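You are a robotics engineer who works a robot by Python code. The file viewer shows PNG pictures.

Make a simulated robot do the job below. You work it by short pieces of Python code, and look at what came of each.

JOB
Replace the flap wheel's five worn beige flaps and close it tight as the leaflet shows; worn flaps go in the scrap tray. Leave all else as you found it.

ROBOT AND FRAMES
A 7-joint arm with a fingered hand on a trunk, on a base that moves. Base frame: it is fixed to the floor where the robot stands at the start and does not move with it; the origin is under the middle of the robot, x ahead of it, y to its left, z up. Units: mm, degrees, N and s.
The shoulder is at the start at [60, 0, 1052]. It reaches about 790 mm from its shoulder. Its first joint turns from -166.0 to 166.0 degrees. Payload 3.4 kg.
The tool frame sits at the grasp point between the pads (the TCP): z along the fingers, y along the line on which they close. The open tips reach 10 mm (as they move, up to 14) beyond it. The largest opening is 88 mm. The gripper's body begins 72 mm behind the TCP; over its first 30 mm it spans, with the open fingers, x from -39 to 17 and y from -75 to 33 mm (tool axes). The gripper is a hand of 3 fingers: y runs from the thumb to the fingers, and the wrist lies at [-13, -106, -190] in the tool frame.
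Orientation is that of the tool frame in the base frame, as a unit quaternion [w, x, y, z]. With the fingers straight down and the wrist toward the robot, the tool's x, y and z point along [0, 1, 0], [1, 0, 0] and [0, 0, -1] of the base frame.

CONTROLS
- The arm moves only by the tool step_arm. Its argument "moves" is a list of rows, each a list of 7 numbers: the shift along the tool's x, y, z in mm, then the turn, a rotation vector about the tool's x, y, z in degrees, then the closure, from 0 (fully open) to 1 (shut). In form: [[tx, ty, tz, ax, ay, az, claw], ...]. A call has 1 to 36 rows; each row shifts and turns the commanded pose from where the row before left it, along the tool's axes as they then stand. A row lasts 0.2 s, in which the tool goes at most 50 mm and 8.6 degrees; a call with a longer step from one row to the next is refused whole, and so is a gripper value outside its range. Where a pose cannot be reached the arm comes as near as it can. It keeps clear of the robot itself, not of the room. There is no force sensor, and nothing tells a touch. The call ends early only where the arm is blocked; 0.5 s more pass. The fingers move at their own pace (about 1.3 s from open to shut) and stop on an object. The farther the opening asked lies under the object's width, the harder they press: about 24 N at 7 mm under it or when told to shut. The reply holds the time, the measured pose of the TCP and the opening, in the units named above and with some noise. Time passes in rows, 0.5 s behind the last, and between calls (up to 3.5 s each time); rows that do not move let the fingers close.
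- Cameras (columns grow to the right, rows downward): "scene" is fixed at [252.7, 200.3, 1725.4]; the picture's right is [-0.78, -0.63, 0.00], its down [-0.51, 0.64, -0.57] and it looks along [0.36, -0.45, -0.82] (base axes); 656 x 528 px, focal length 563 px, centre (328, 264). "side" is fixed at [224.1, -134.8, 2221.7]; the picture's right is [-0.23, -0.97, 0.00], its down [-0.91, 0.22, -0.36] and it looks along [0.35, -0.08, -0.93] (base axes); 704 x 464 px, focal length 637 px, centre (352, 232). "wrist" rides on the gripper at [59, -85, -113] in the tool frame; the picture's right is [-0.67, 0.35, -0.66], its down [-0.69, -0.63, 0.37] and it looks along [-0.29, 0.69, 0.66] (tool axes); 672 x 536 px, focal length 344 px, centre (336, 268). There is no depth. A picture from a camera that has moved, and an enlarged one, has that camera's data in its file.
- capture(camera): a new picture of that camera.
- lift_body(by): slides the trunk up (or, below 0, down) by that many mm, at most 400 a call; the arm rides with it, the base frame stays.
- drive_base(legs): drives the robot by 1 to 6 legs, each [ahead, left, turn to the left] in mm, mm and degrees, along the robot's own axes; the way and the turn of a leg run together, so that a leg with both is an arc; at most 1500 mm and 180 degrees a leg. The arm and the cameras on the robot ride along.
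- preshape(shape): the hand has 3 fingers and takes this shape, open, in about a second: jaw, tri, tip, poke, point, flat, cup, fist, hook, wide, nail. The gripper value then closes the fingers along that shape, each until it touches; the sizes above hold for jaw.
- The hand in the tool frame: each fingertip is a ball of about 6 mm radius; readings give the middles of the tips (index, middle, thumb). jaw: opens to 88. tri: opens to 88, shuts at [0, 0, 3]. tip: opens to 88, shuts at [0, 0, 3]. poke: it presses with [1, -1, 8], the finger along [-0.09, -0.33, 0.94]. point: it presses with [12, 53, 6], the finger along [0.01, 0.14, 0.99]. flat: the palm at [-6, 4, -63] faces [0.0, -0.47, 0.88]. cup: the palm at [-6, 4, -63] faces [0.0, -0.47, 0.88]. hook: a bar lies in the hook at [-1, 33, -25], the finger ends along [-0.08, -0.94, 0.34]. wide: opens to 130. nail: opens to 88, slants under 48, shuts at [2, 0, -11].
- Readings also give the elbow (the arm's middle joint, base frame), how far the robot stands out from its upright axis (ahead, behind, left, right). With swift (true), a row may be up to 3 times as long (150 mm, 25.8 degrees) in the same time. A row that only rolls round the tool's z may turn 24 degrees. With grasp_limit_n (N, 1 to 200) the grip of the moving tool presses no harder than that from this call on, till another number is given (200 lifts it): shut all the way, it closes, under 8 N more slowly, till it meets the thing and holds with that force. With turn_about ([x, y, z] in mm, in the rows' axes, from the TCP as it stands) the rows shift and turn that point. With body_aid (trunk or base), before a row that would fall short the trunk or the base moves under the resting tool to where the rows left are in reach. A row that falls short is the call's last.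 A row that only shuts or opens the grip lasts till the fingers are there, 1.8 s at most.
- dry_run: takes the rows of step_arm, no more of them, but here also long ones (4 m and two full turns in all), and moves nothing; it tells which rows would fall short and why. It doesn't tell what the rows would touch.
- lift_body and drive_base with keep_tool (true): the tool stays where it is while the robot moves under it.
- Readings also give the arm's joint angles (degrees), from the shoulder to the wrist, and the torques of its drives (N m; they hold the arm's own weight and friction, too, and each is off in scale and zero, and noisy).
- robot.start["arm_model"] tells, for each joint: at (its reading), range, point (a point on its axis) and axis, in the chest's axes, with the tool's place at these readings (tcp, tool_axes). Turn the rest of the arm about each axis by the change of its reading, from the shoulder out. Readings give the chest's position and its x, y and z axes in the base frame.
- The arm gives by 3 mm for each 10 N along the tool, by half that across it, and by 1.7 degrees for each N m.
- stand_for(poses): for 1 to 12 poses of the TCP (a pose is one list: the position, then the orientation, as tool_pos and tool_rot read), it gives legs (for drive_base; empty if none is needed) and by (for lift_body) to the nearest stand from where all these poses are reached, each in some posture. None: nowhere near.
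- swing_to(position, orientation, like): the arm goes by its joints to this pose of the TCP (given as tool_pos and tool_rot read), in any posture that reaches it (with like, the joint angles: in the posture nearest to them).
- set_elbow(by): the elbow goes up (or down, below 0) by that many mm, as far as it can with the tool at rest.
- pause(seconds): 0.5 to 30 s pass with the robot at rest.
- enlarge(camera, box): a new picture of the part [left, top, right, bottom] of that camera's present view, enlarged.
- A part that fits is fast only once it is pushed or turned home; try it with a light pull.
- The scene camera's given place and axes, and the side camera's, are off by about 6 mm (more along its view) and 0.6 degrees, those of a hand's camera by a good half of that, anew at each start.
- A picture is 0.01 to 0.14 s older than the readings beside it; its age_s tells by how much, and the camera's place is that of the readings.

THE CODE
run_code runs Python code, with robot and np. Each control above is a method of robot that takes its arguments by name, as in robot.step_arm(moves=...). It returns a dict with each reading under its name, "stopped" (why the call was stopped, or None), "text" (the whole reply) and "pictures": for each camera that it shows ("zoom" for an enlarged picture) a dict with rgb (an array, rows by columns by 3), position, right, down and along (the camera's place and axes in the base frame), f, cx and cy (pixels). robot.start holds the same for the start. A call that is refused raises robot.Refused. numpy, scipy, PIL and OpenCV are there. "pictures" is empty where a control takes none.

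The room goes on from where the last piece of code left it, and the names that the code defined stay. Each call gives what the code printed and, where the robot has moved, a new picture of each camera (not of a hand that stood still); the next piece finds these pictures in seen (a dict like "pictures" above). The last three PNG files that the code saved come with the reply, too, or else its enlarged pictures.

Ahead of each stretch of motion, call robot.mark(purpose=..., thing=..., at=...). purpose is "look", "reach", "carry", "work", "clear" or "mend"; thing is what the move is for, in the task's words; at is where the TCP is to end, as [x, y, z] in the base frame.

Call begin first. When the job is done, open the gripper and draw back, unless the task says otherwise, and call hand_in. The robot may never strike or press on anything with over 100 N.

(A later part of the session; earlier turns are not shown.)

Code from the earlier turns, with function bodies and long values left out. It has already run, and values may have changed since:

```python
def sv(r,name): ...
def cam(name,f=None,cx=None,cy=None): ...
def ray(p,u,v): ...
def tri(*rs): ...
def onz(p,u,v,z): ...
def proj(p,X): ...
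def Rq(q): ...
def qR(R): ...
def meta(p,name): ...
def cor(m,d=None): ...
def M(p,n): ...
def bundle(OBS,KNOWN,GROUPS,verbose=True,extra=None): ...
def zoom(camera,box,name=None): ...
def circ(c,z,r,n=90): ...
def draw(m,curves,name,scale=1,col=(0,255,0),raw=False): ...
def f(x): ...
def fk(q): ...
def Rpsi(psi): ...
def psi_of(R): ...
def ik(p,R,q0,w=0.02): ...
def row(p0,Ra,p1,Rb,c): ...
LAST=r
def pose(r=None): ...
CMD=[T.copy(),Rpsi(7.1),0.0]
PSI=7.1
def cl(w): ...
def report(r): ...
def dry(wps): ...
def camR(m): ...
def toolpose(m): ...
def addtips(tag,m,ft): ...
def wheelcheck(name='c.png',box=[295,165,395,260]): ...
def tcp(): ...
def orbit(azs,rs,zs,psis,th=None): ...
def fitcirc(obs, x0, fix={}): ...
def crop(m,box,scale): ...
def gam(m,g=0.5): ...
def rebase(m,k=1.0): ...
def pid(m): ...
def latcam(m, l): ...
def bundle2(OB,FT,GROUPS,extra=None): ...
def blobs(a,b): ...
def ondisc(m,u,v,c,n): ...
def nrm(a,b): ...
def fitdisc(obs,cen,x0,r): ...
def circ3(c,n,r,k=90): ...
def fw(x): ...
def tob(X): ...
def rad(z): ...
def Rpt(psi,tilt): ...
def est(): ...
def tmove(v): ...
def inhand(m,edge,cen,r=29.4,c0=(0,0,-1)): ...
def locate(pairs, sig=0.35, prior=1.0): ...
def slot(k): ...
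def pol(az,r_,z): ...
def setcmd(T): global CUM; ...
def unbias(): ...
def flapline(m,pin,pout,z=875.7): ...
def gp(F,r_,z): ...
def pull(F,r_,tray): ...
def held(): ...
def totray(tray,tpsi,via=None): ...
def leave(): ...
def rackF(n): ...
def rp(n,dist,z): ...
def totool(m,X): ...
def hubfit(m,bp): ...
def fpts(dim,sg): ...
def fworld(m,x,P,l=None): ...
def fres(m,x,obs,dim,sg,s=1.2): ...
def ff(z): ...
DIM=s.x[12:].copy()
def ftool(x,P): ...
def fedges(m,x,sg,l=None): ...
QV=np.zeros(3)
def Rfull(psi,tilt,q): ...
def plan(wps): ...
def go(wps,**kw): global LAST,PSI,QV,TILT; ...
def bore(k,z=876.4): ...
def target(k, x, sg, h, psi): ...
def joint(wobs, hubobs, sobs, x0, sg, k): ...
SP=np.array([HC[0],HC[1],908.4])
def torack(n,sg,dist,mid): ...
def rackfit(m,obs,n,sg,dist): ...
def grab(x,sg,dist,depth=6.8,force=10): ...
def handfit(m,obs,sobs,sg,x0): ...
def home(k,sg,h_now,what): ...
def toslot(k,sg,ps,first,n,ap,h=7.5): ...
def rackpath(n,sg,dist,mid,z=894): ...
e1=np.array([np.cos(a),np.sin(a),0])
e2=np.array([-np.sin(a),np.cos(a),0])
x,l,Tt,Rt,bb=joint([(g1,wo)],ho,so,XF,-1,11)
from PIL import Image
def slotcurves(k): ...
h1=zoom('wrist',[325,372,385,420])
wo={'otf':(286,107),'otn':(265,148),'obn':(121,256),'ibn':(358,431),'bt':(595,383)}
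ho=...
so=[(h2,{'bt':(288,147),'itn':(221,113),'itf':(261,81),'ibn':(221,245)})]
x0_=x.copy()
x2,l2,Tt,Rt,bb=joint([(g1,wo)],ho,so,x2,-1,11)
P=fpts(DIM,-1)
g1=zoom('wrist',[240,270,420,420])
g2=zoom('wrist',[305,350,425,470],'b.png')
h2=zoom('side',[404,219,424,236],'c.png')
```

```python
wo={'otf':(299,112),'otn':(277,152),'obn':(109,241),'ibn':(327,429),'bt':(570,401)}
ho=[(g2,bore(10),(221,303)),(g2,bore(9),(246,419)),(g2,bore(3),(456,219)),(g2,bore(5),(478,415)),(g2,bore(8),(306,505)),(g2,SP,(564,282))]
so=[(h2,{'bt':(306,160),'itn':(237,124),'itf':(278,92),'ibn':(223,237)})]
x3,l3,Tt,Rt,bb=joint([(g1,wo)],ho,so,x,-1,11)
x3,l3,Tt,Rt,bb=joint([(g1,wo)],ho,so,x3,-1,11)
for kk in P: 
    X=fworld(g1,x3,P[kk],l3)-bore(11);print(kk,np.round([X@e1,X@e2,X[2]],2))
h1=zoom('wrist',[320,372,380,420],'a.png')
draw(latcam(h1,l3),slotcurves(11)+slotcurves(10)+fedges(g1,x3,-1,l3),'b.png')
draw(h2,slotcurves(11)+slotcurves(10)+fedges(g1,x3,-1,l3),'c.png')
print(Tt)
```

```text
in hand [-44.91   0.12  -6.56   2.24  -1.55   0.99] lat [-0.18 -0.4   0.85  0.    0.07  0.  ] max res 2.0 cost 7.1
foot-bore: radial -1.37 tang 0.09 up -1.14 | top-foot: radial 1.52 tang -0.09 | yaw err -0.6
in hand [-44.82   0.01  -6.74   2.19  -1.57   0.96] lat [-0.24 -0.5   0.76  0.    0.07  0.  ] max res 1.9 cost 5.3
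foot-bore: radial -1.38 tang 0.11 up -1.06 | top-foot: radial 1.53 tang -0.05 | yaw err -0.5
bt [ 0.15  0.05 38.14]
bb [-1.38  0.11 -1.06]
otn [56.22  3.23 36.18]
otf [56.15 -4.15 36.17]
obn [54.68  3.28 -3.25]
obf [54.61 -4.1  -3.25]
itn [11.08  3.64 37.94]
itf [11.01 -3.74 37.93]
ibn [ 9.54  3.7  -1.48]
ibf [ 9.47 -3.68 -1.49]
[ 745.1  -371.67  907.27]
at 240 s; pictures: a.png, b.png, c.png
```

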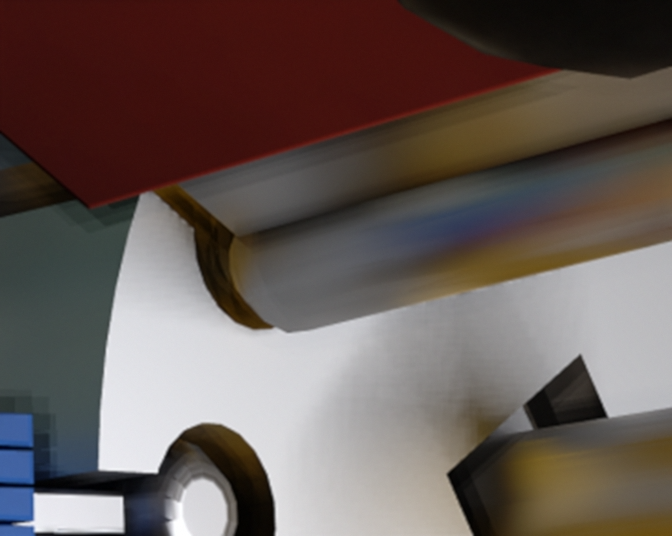

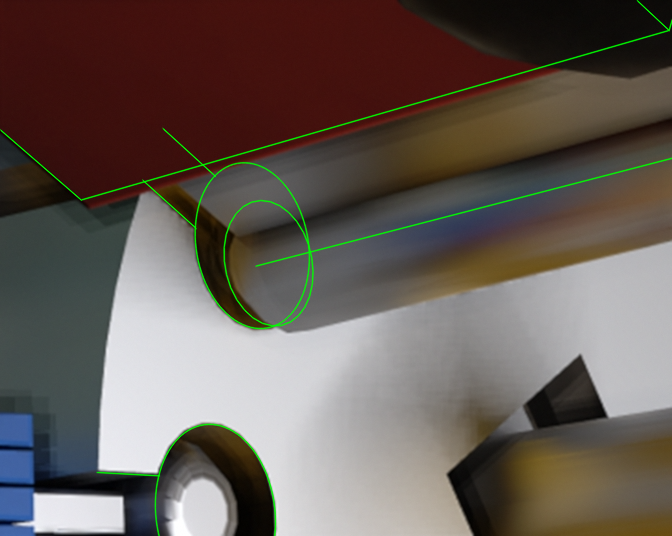

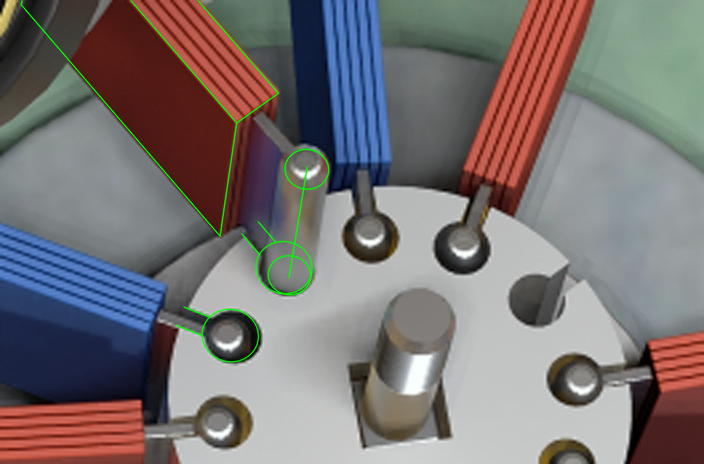

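```python
ft=ftool(x3,P['bb']);qn=QV+np.array([0,2.5,0])
dT=1.9*e1-(Rfull(PSI,0,qn)-CMD[1])@ft;print(dT,dT@e1,dT@e2)
go([dict(d=dT,q=qn,n=2),dict(d=[0,0,-3],n=1)]);tcp()
g1=zoom('wrist',[240,270,420,420]);g2=zoom('wrist',[305,350,425,470],'b.png');h2=zoom('side',[404,219,424,236],'c.png')
draw(gam(g1,0.7),fedges(g1,x3,-1),'a.png')
```

```text
[0.4  0.23 1.98] 0.45719336871469857 0.051053563457001426
t 240.8 pos [ 748.1 -370.4  907.3] err [ 1.33  0.75 -0.38] rot err [-0.16  0.18 -0.06] psi -67.6 w 4.4 tips [[3.4, 8.3, 3.3], [-10.4, 8.1, 3.0], [-0.1, -8.2, 2.2]] q [-24.5, 45.8, -56.5, 97.3, 10.1, 28.7, 51.8] stopped None
cam tcp [ 747.73 -369.25  907.16] err [ 0.95  1.9  -0.52] psi -65.64 tilt [ 2.52 -1.21]
at 241 s; pictures: scene, wrist, side, b.png, c.png, a.png
```

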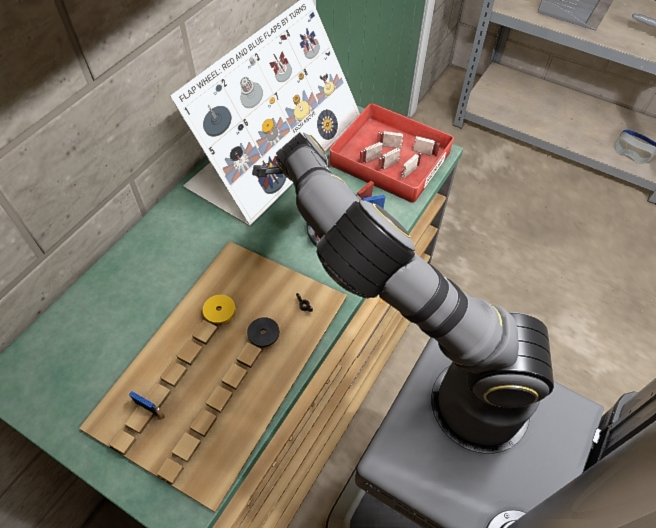

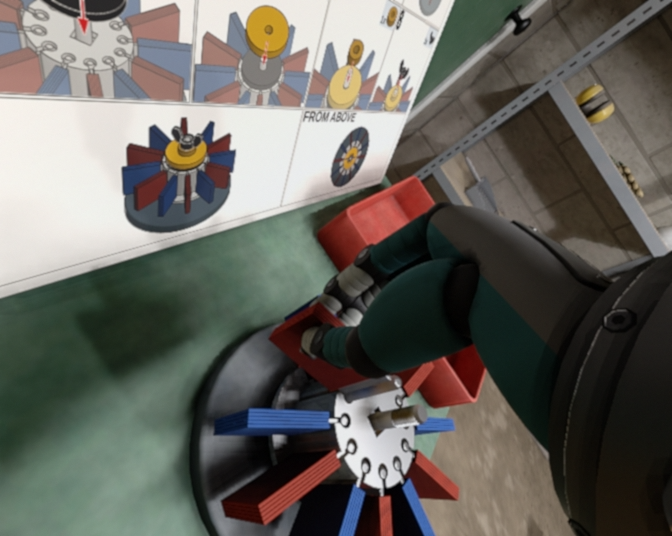

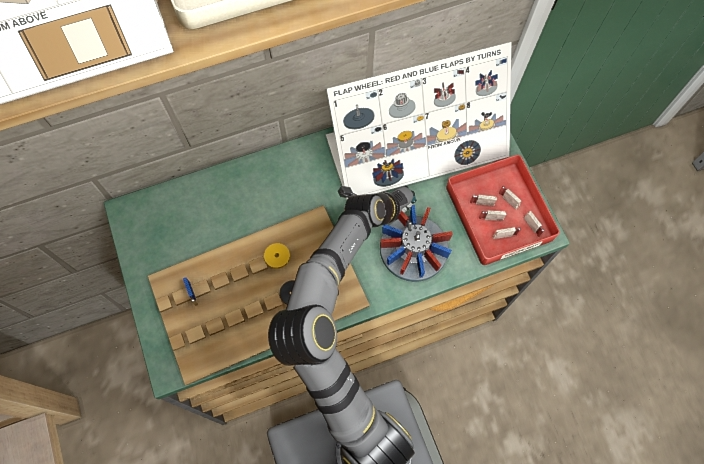

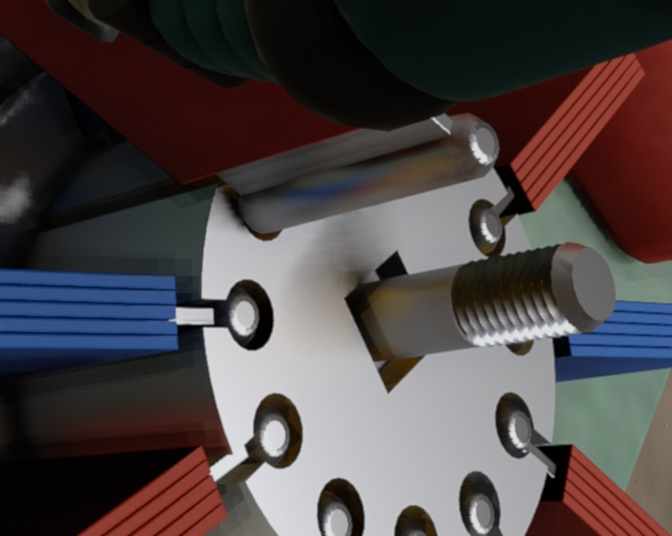

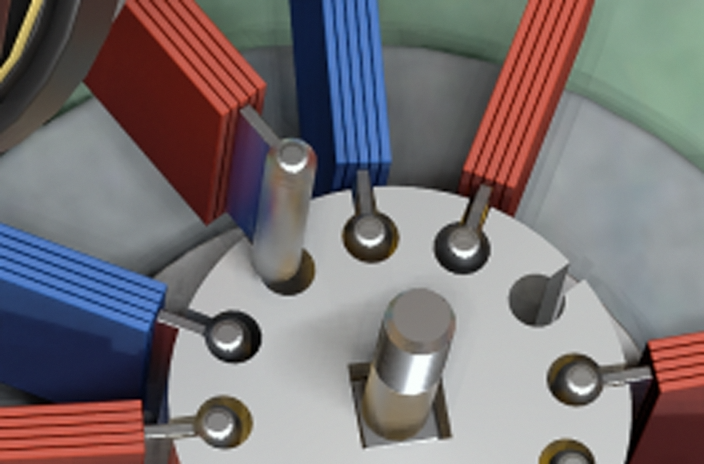

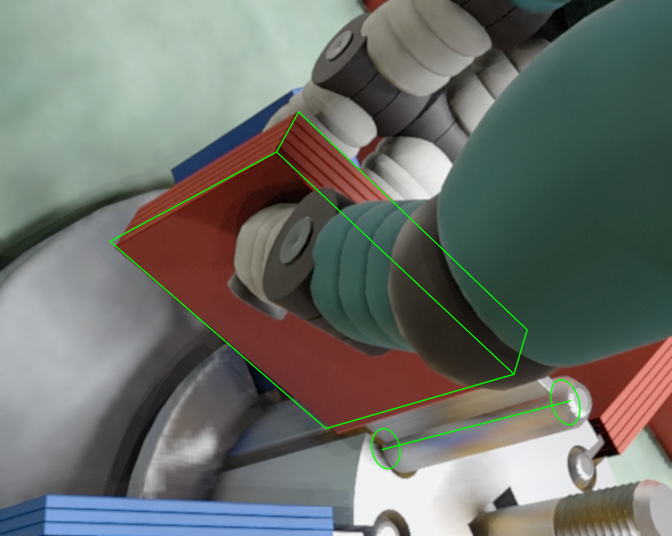

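```python
wo={'otf':(297,113),'otn':(275,152),'obn':(114,244),'ibn':(335,433),'bt':(577,402)}
ho=[(g2,bore(10),(249,314)),(g2,bore(9),(277,431)),(g2,bore(3),(487,228)),(g2,bore(5),(514,424)),(g2,bore(8),(342,517)),(g2,SP,(593,286))]
so=[(h2,{'bt':(294,154),'itn':(226,116),'itf':(266,85),'ibn':(207,225)})]
x4,l4,Tt,Rt,bb=joint([(g1,wo)],ho,so,x3,-1,11)
x4,l4,Tt,Rt,bb=joint([(g1,wo)],ho,so,x4,-1,11)
for kk in P: 
    X=fworld(g1,x4,P[kk],l4)-bore(11);print(kk,np.round([X@e1,X@e2,X[2]],2))
h1=zoom('wrist',[325,372,385,420],'a.png')
draw(latcam(h1,l4),slotcurves(11)+slotcurves(10)+fedges(g1,x4,-1,l4),'b.png')
draw(h2,slotcurves(11)+slotcurves(10)+fedges(g1,x4,-1,l4),'c.png')
print(Tt)
```

```text
in hand [-44.75  -0.36  -7.96   1.9   -3.18   1.45] lat [-0.83 -1.19  0.74 -0.    0.06 -0.02] max res 1.7 cost 7.4
foot-bore: radial 1.09 tang 0.73 up -1.15 | top-foot: radial 0.97 tang 0.13 | yaw err -1.1
in hand [-44.69  -0.44  -8.09   1.86  -3.2    1.43] lat [-0.87 -1.26  0.67  0.    0.06 -0.02] max res 1.6 cost 6.3
foot-bore: radial 1.08 tang 0.75 up -1.09 | top-foot: radial 0.97 tang 0.16 | yaw err -1.0
bt [ 2.05  0.91 38.13]
bb [ 1.08  0.75 -1.09]
otn [58.17  3.58 36.95]
otf [58.03 -3.8  36.98]
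obn [57.19  3.42 -2.49]
obf [57.05 -3.96 -2.46]
itn [13.02  4.4  38.06]
itf [12.89 -2.98 38.1 ]
ibn [12.04  4.24 -1.37]
ibf [11.91 -3.14 -1.34]
[ 746.86 -370.51  907.83]
at 241 s; pictures: a.png, b.png, c.png
```

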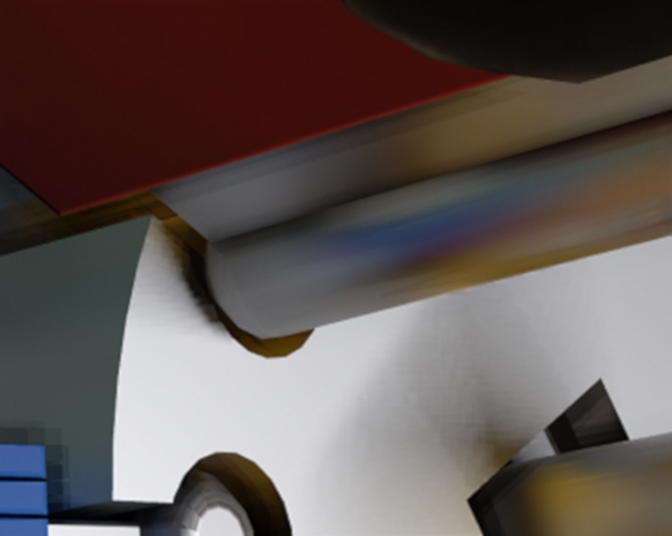

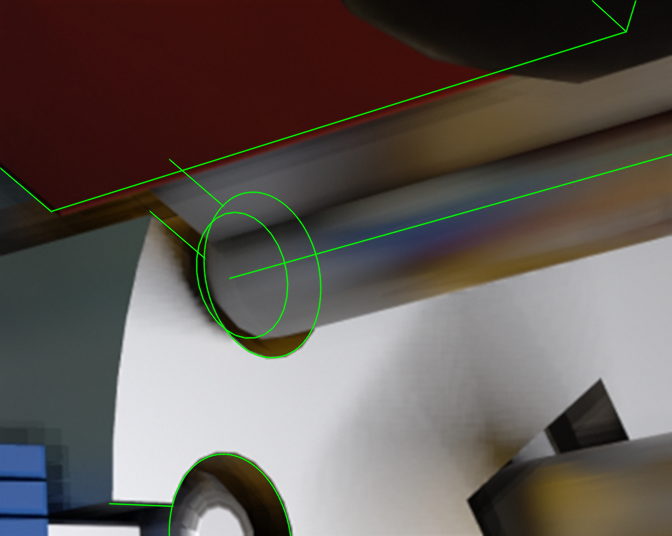

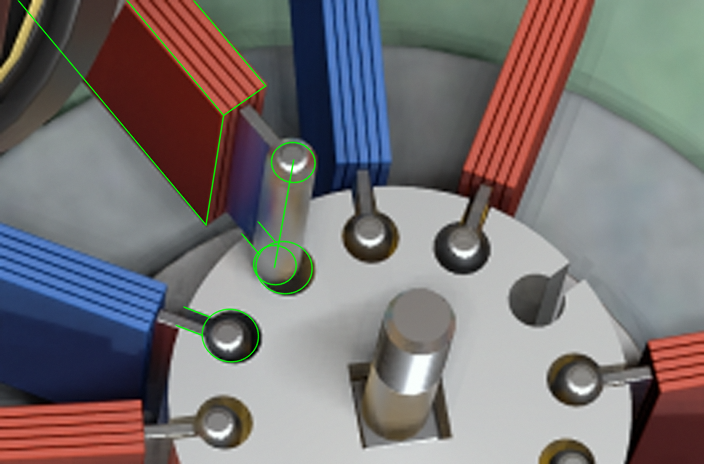

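```python
go([dict(d=-1.1*e1-0.8*e2+[0,0,8],n=1),dict(d=[0,0,-5.5],n=2)]);tcp()
g1=zoom('wrist',[240,270,420,420]);g2=zoom('wrist',[305,350,425,470],'b.png');h2=zoom('side',[404,219,424,236],'c.png')
draw(gam(g1,0.7),fedges(g1,x4,-1),'a.png')
```

```text
t 241.8 pos [ 746.5 -371.7  907.4] err [ 0.41  0.62 -2.78] rot err [-0.05  0.21  0.17] psi -67.6 w 4.4 tips [[3.4, 8.3, 3.3], [-10.4, 8.1, 3.0], [-0.1, -8.2, 2.2]] q [-24.3, 45.6, -56.4, 97.3, 10.0, 28.7, 51.6] stopped None
cam tcp [ 745.83 -371.68  907.99] err [-0.26  0.64 -2.19] psi -65.6 tilt [ 2.49 -1.27]
at 242 s; pictures: scene, wrist, side, b.png, c.png, a.png
```

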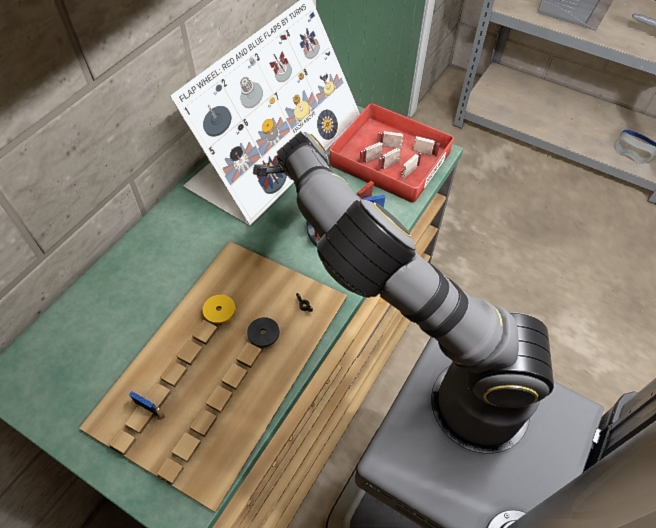

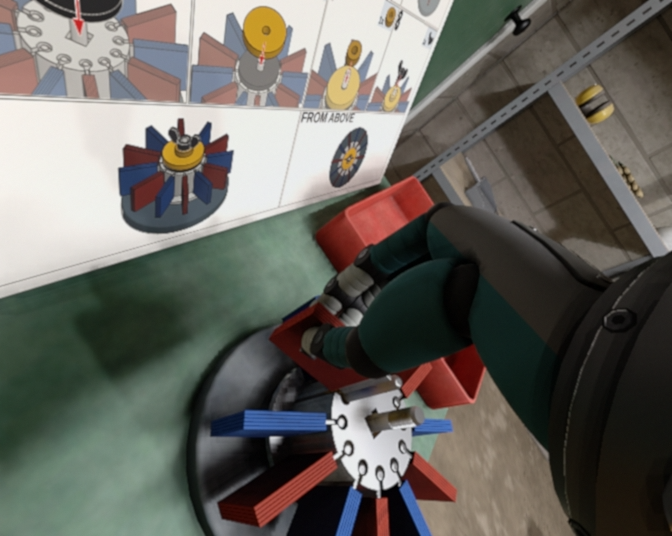

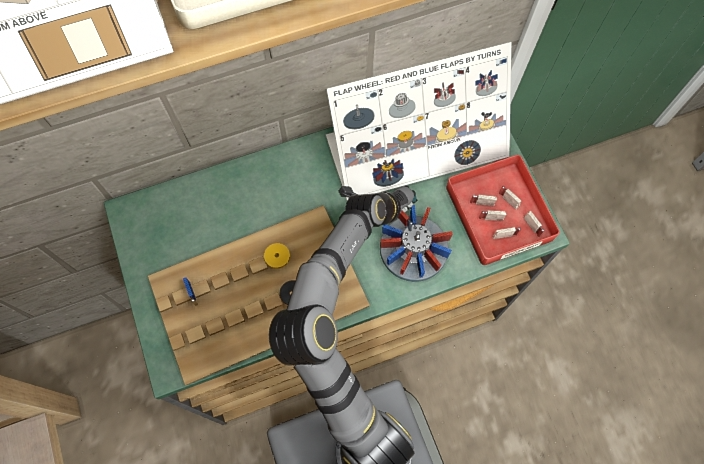

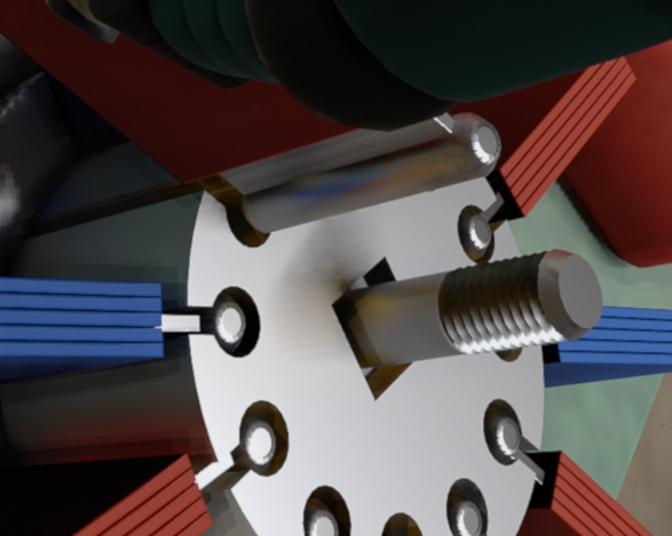

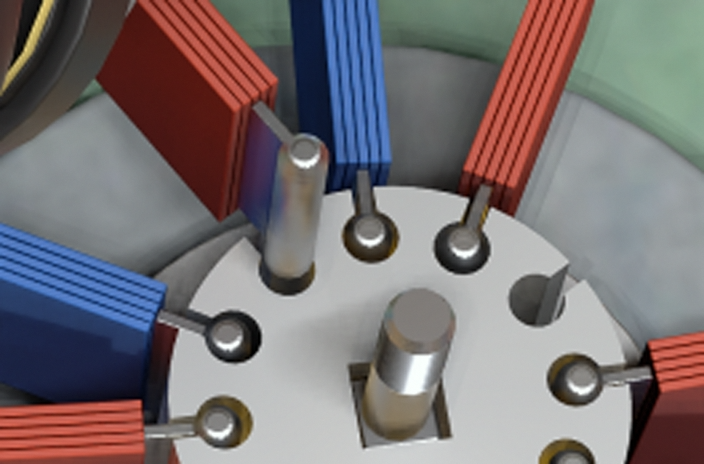

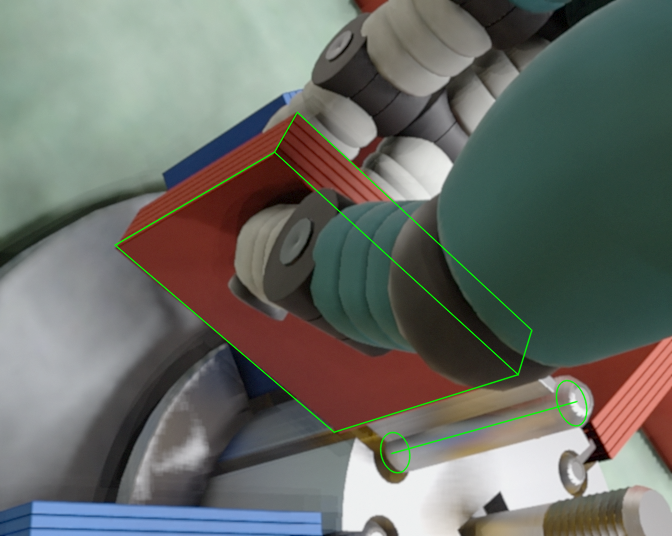

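```python
wo={'otf':(296,113),'otn':(274,152),'obn':(115,245),'ibn':(337,433),'bt':(579,401)}
ho=[(g2,bore(10),(235,321)),(g2,bore(9),(263,438)),(g2,bore(3),(476,233)),(g2,bore(5),(502,431)),(g2,bore(8),(328,524)),(g2,SP,(580,294))]
so=[(h2,{'bt':(306,151),'itn':(237,109),'itf':(278,78),'ibn':(221,220)})]
x5,l5,Tt,Rt,bb=joint([(g1,wo)],ho,so,x4,-1,11)
x5,l5,Tt,Rt,bb=joint([(g1,wo)],ho,so,x5,-1,11)
for kk in ['bt','bb','ibn','ibf']: 
    X=fworld(g1,x5,P[kk],l5)-bore(11);print(kk,np.round([X@e1,X@e2,X[2]],2))
h1=zoom('wrist',[325,372,385,420],'a.png')
draw(latcam(h1,l5),slotcurves(11)+slotcurves(10)+fedges(g1,x5,-1,l5),'b.png')
draw(h2,slotcurves(11)+slotcurves(10)+fedges(g1,x5,-1,l5),'c.png')
print(Tt)
```

```text
in hand [-44.47  -0.5   -8.63   1.71  -3.58   1.25] lat [ 0.67 -0.47  0.64  0.02  0.06 -0.03] max res 1.3 cost 5.7
foot-bore: radial -0.01 tang -0.67 up 0.30 | top-foot: radial 1.28 tang 0.28 | yaw err -0.8
in hand [-44.43  -0.54  -8.7    1.69  -3.58   1.23] lat [ 0.65 -0.5   0.6   0.02  0.06 -0.03] max res 1.2 cost 5.5
foot-bore: radial -0.01 tang -0.67 up 0.34 | top-foot: radial 1.28 tang 0.29 | yaw err -0.8
bt [ 1.27 -0.37 39.54]
bb [-0.01 -0.67  0.34]
ibn [10.94  2.87 -0.05]
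ibf [10.83 -4.51  0.01]
[ 746.49 -372.19  908.59]
at 242 s; pictures: a.png, b.png, c.png
```

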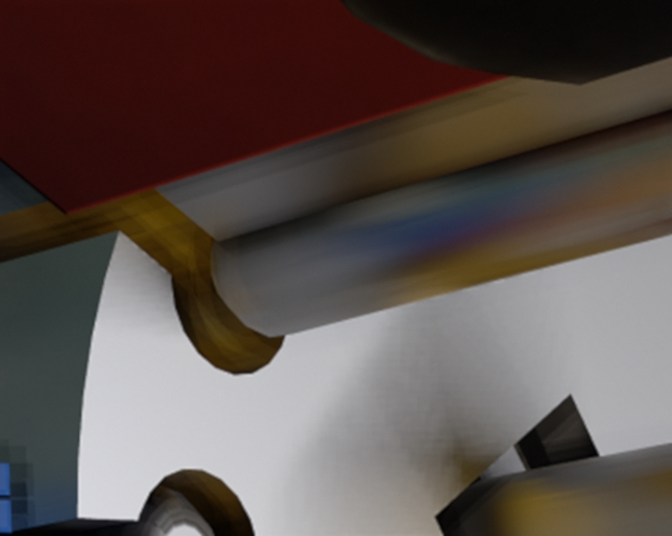

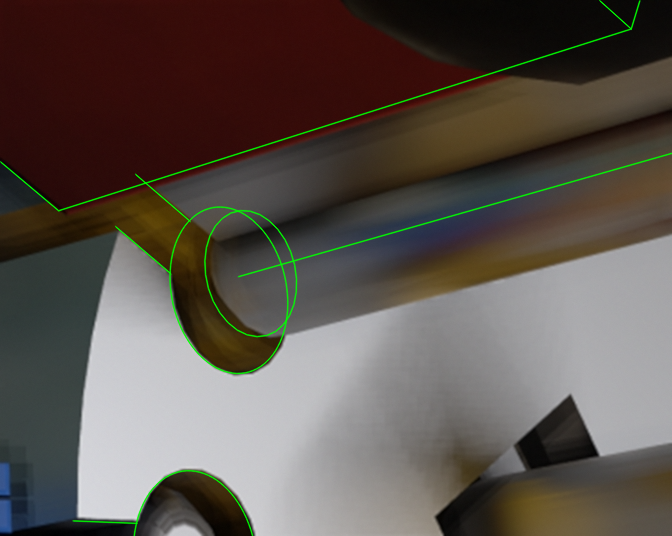

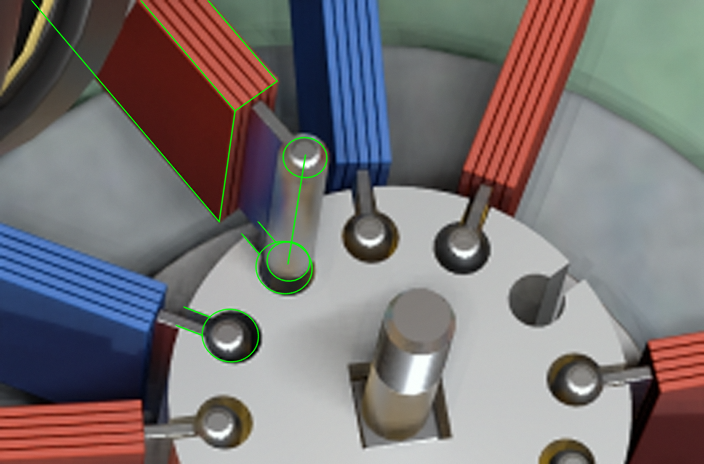

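```python
robot.mark(purpose='carry',thing='new red flap',at=[746,-371.5,869])
go([dict(d=0.2*e2+[0,0,-8],n=3)]);tcp()
g1=zoom('wrist',[240,270,420,420]);g2=zoom('wrist',[305,350,425,470],'b.png');h2=zoom('side',[404,219,424,236],'c.png')
draw(gam(g1,0.7),fedges(g1,x5,-1),'a.png')
```

```text
t 242.9 pos [ 745.2 -371.1  899.8] err [-0.81  1.04 -2.38] rot err [-0.05  0.21  0.05] psi -67.6 w 4.4 tips [[3.4, 8.3, 3.3], [-10.4, 8.1, 3.0], [-0.1, -8.2, 2.2]] q [-24.0, 46.4, -55.8, 97.8, 10.4, 27.5, 51.8] stopped None
cam tcp [ 744.71 -372.51  900.14] err [-1.31 -0.37 -2.04] psi -65.62 tilt [ 2.45 -1.18]
at 243 s; pictures: scene, wrist, side, b.png, c.png, a.png
```

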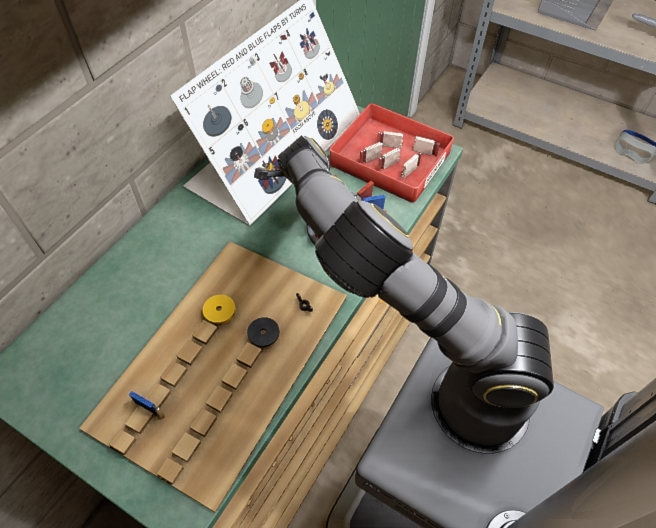

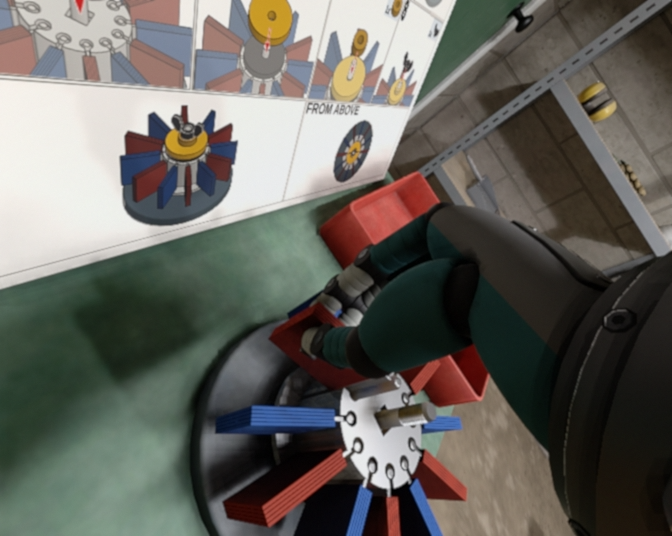

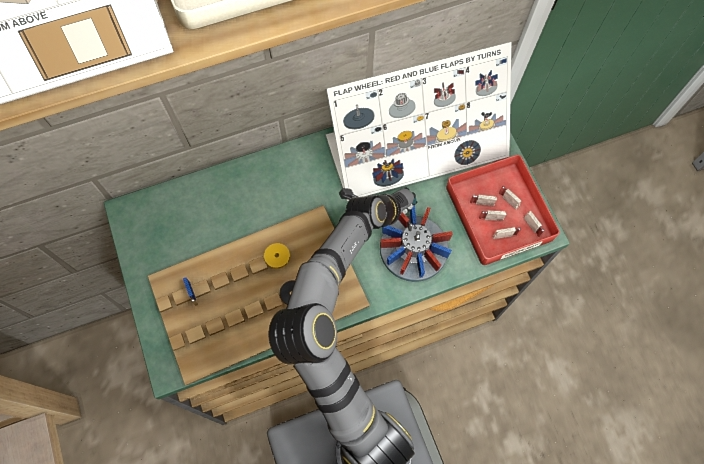

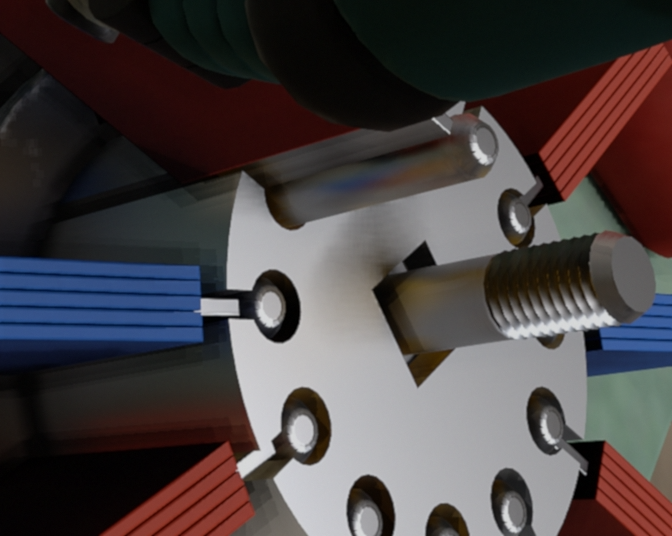

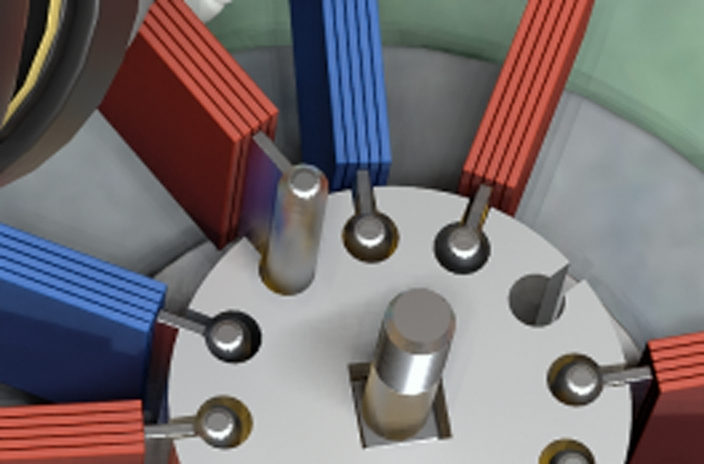

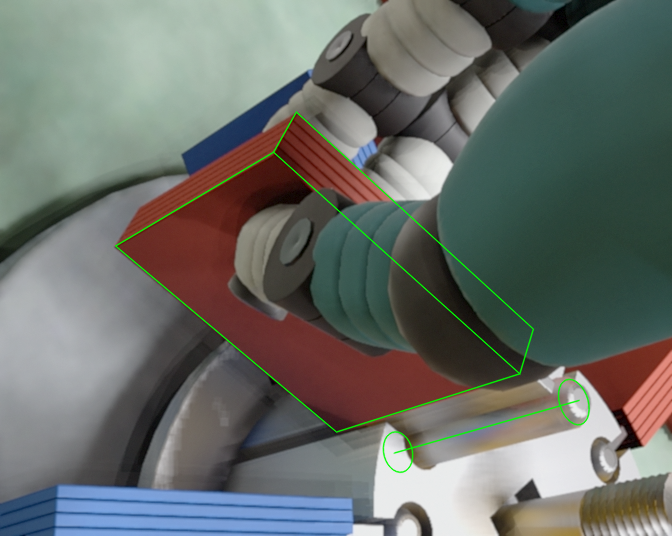

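```python
go([dict(d=[0,0,-12],q=QV+[0,1.1,0],n=2),dict(d=[0,0,-14],n=2),dict(d=[0,0,-5.6],n=2)]);tcp()
g1=zoom('wrist',[240,270,420,420]);g2=zoom('wrist',[305,320,485,470],'b.png');h2=zoom('side',[398,220,434,256],'c.png')
draw(gam(g1,0.7),fedges(g1,x5,-1),'a.png')
```

```text
t 244.5 pos [ 746.5 -370.4  873.7] err [0.49 1.74 3.12] rot err [-0.26 -0.37  0.05] psi -67.6 w 5.0 tips [[3.4, 8.3, 3.3], [-9.9, 8.2, 2.0], [-1.3, -8.7, 1.8]] q [-22.7, 49.0, -53.5, 99.1, 12.2, 22.5, 53.1] stopped None
cam tcp [ 747.39 -370.07  873.46] err [1.38 2.07 2.88] psi -65.59 tilt [ 4.14 -0.95]
at 245 s; pictures: scene, wrist, side, b.png, c.png, a.png
```

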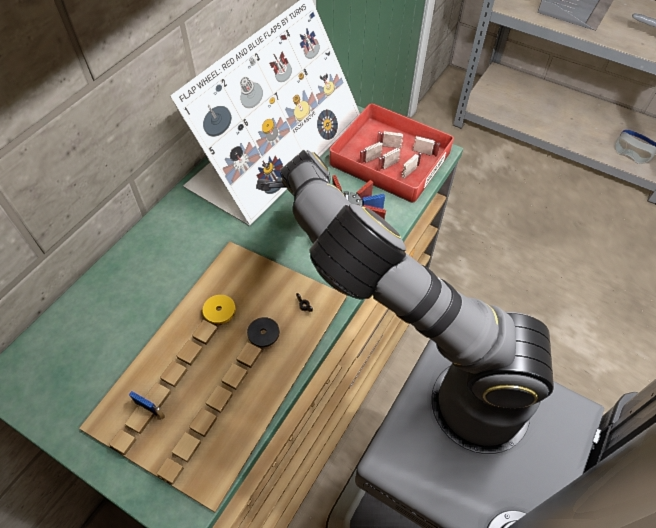

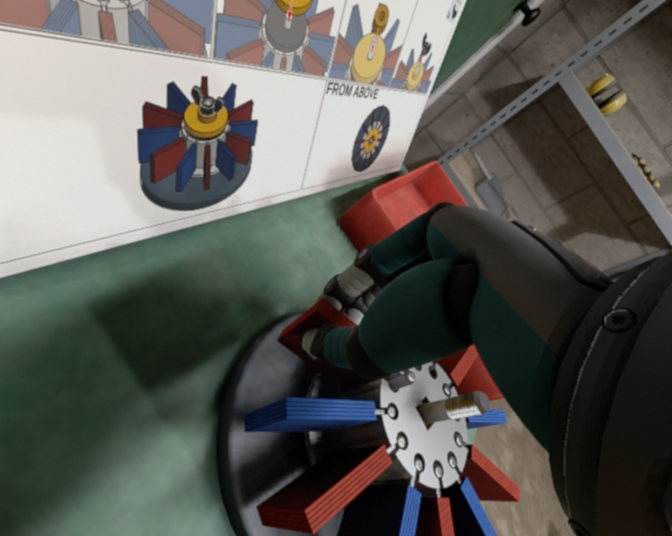

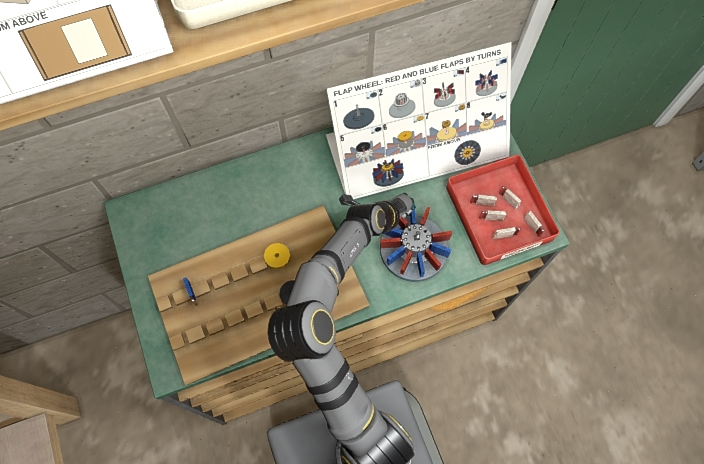

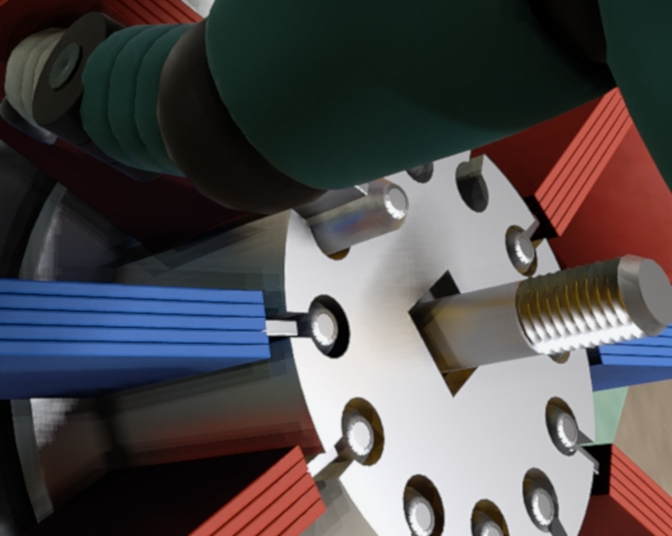

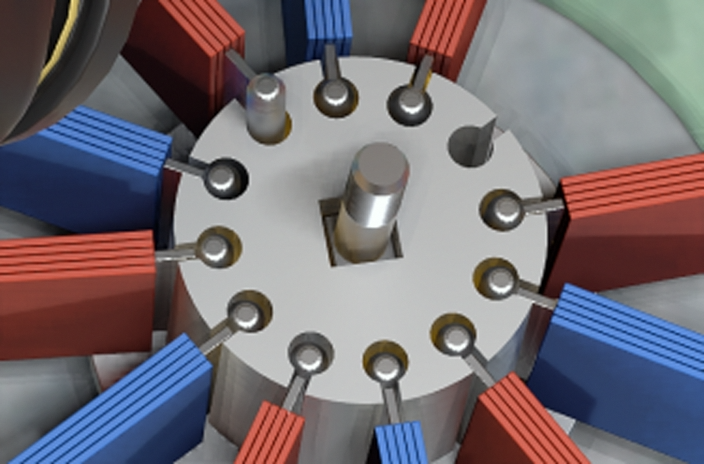

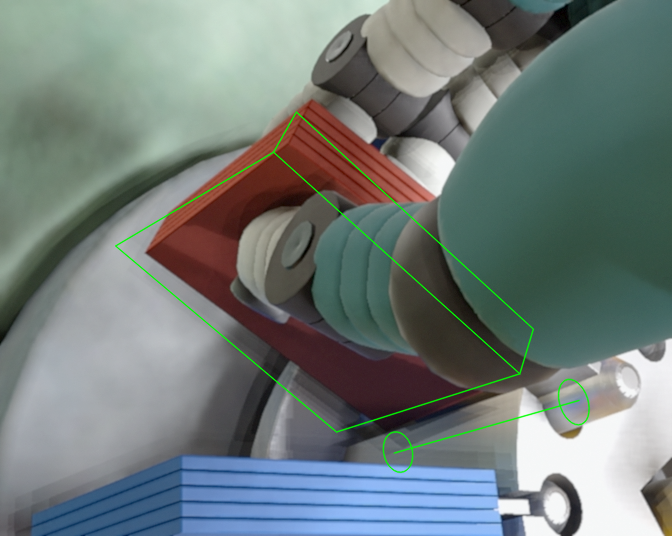

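```python
robot.mark(purpose='mend',thing='new red flap',at=[746,-371.5,875])
go([dict(d=[0,0,4],c=cl(16),n=1),dict(n=1)]);tcp()
g1=zoom('wrist',[240,270,420,420],'a.png');g2=zoom('wrist',[305,320,485,470],'b.png');h2=zoom('side',[398,220,434,256],'c.png')
```

```text
t 245.5 pos [ 745.5 -370.1  873.8] err [-0.51  2.04 -0.78] rot err [-0.05 -0.21 -0.06] psi -67.6 w 13.4 tips [[4.9, 12.0, 3.2], [-10.0, 13.2, 1.9], [-1.0, -13.0, 1.9]] q [-22.8, 48.9, -53.5, 99.3, 12.2, 22.7, 53.0] stopped None
cam tcp [ 745.27 -369.82  874.2 ] err [-0.75  2.32 -0.37] psi -65.78 tilt [ 3.9  -0.85]
at 246 s; pictures: scene, wrist, side, a.png, b.png, c.png
```

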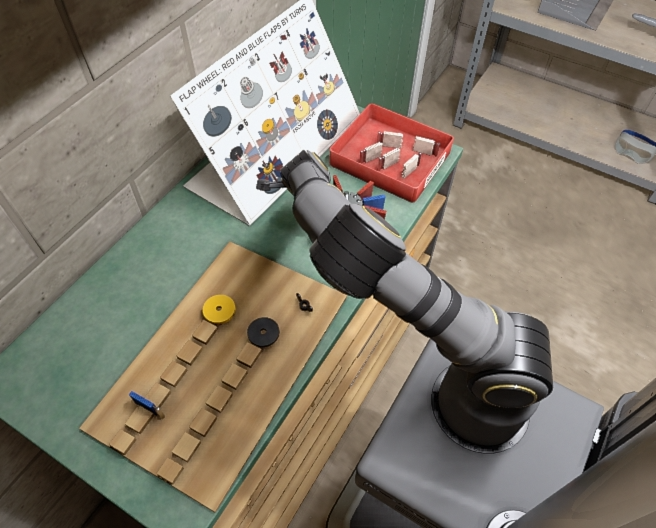

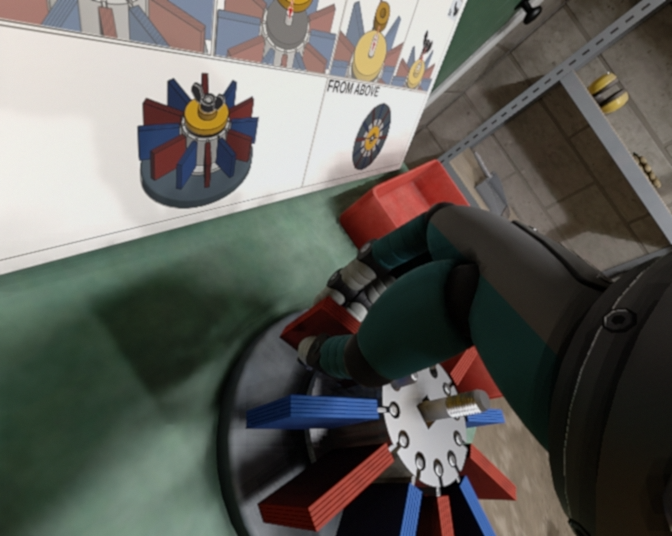

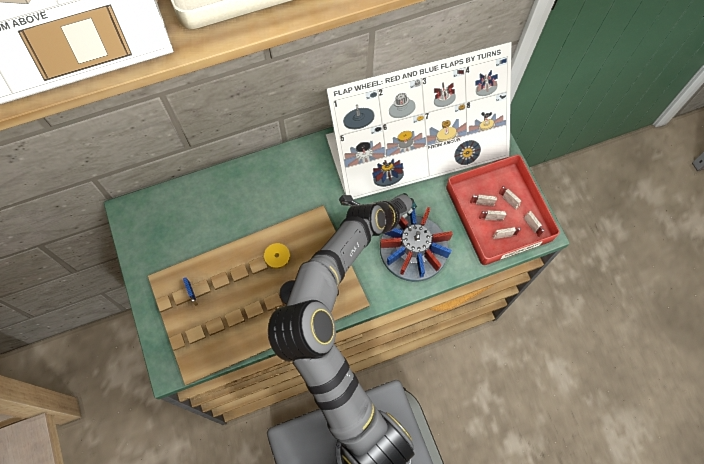

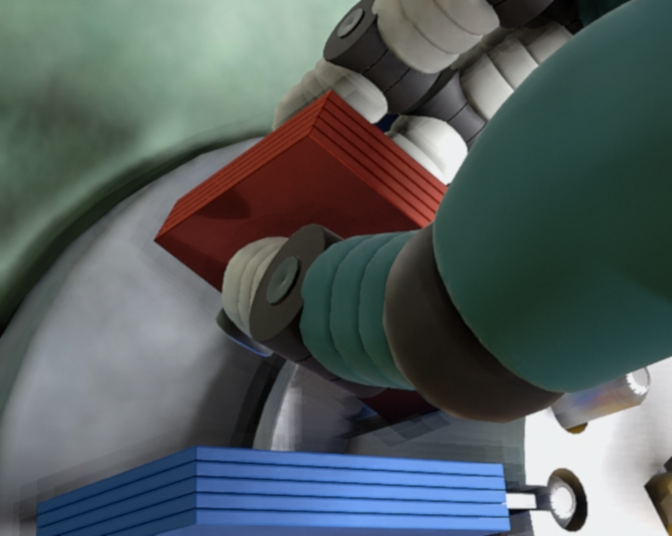

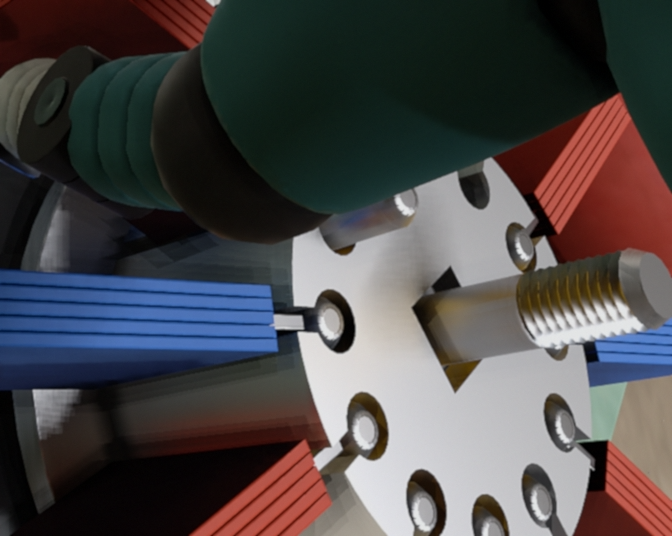

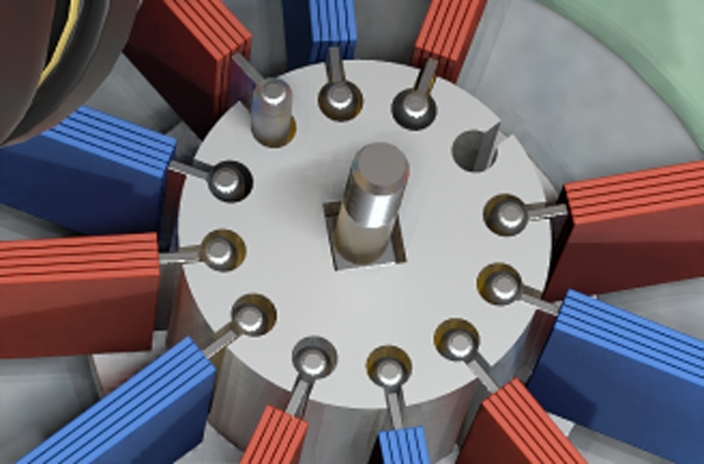

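```python
qn=np.array([0,1.5,0.]);Rn=Rfull(-65.6,0,qn)
tipM=np.array([-9,6,3.])
bead=bore(11,887.5)+0.8*e1
tp=bead+[0,0,6+3]-Rn@tipM;print(tp)
robot.mark(purpose='reach',thing='new red flap',at=[float(v) for v in tp])
off=np.array([0.5,-0.6,2.0])
go([dict(d=[-4,-2,24],n=1),dict(p=0.5*(CMD[0]+tp)*[1,1,0]+[0,0,908],psi=-65.6,q=qn,c=cl(8),n=1),dict(p=tp+off+[0,0,7],c=1.0,n=1),dict(p=tp+off,n=2)]);m=tcp()
T,R=toolpose(m);Tm=0.55*T+0.45*np.array(LAST['tool_pos']);tip=Tm+R@np.array(LAST['fingertips'][1]);print(tip-bead,(tip-bead)@e1,(tip-bead)@e2)
g2=zoom('wrist',[240,270,420,420],'b.png');h2=zoom('side',[398,214,434,250],'c.png')
```

```text
[ 710.52 -380.58  899.73]
t 247.2 pos [ 709.6 -379.9  900.6] err [-1.42  1.28 -1.13] rot err [ 0.12  0.12 -0.16] psi -65.6 w 0.0 tips [[4.9, 2.8, 4.9], [-9.4, 1.7, 3.4], [-0.2, -3.9, 2.1]] q [-25.6, 41.1, -58.0, 105.6, 11.6, 25.3, 46.7] stopped None
cam tcp [ 709.78 -379.67  900.08] err [-1.24  1.51 -1.65] psi -65.78 tilt [1.32 0.63]
[-2.97  4.59  9.17] -0.8548303260859662 5.398148857693383
at 247 s; pictures: scene, wrist, side, b.png, c.png
```

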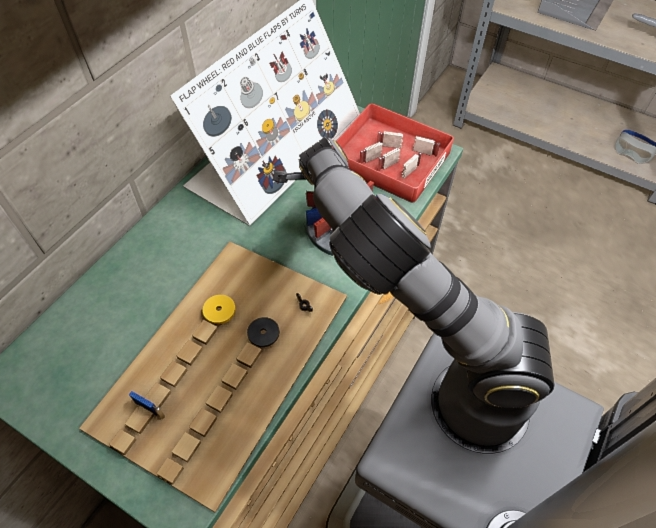

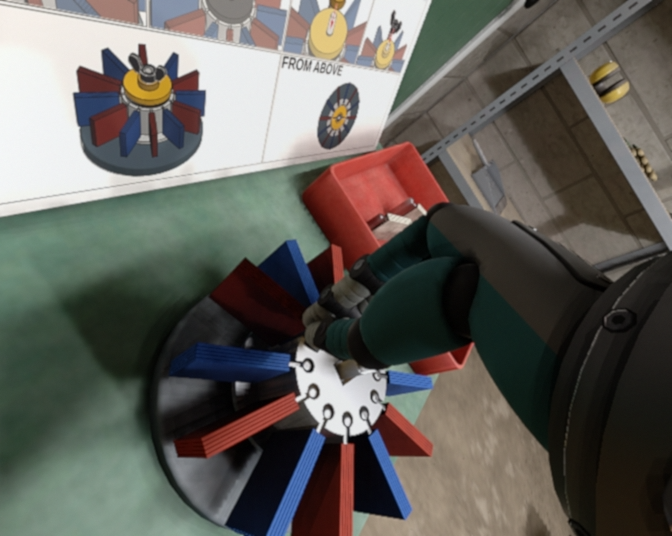

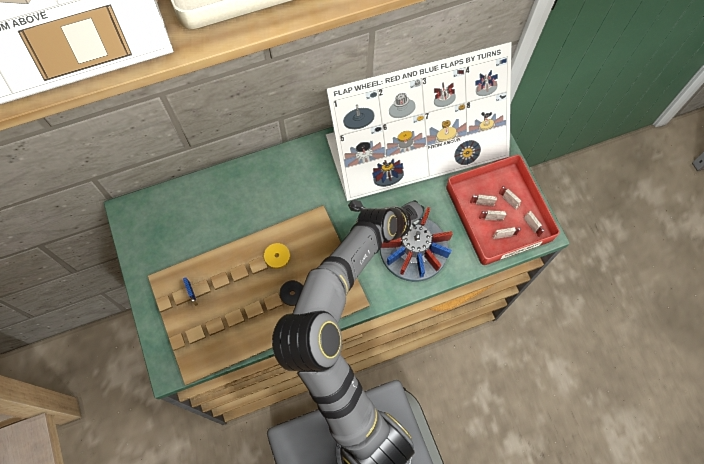

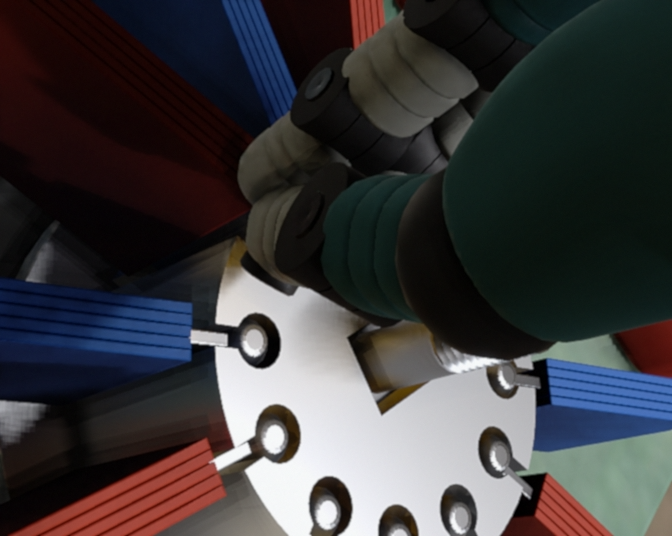

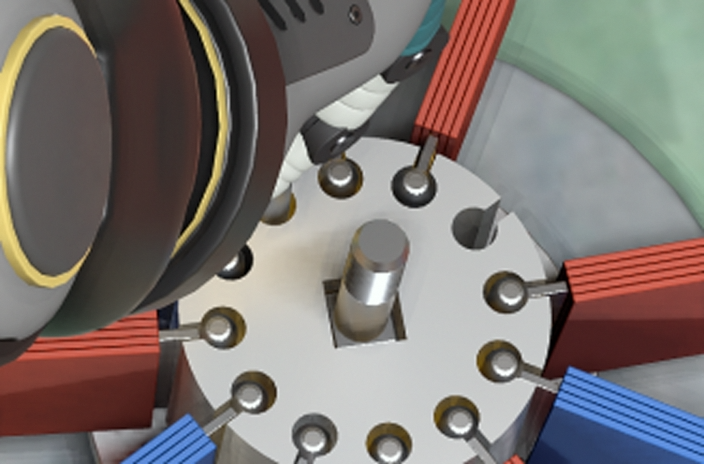

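```python
robot.mark(purpose='work',thing='new red flap',at=[712,-384,884])
go([dict(d=-5.2*e2+0.5*e1+[0,0,-0.5],q=[0,4.2,0],n=1),dict(d=[0,0,-15.8],n=4)]);m=tcp()
T,R=toolpose(m);Tm=0.55*T+0.45*np.array(LAST['tool_pos'])
for i in range(3):
    tip=Tm+R@np.array(LAST['fingertips'][i])-bore(11);print(np.round([tip@e1,tip@e2,tip[2]],2))
g2=zoom('wrist',[240,270,420,420]);Image.fromarray(gam(g2,0.6)['rgb']).save('b.png');h2=zoom('side',[398,214,434,250],'c.png')
```

```text
t 248.8 pos [ 711.9 -385.4  884.4] err [-1.69  0.33 -1.03] rot err [ 0.07  0.35 -0.02] psi -65.6 w 0.0 tips [[4.9, 2.8, 4.9], [-8.5, 0.2, 2.5], [-0.5, -3.9, 2.8]] q [-21.9, 41.4, -54.4, 106.6, 13.8, 20.6, 45.6] stopped None
cam tcp [ 712.33 -385.16  884.77] err [-1.26  0.57 -0.67] psi -65.58 tilt [3.64 1.7 ]
[14.5  -1.63  3.66]
[0.94 0.86 5.11]
[8.91 5.03 5.38]
at 249 s; pictures: scene, wrist, side, b.png, c.png
```

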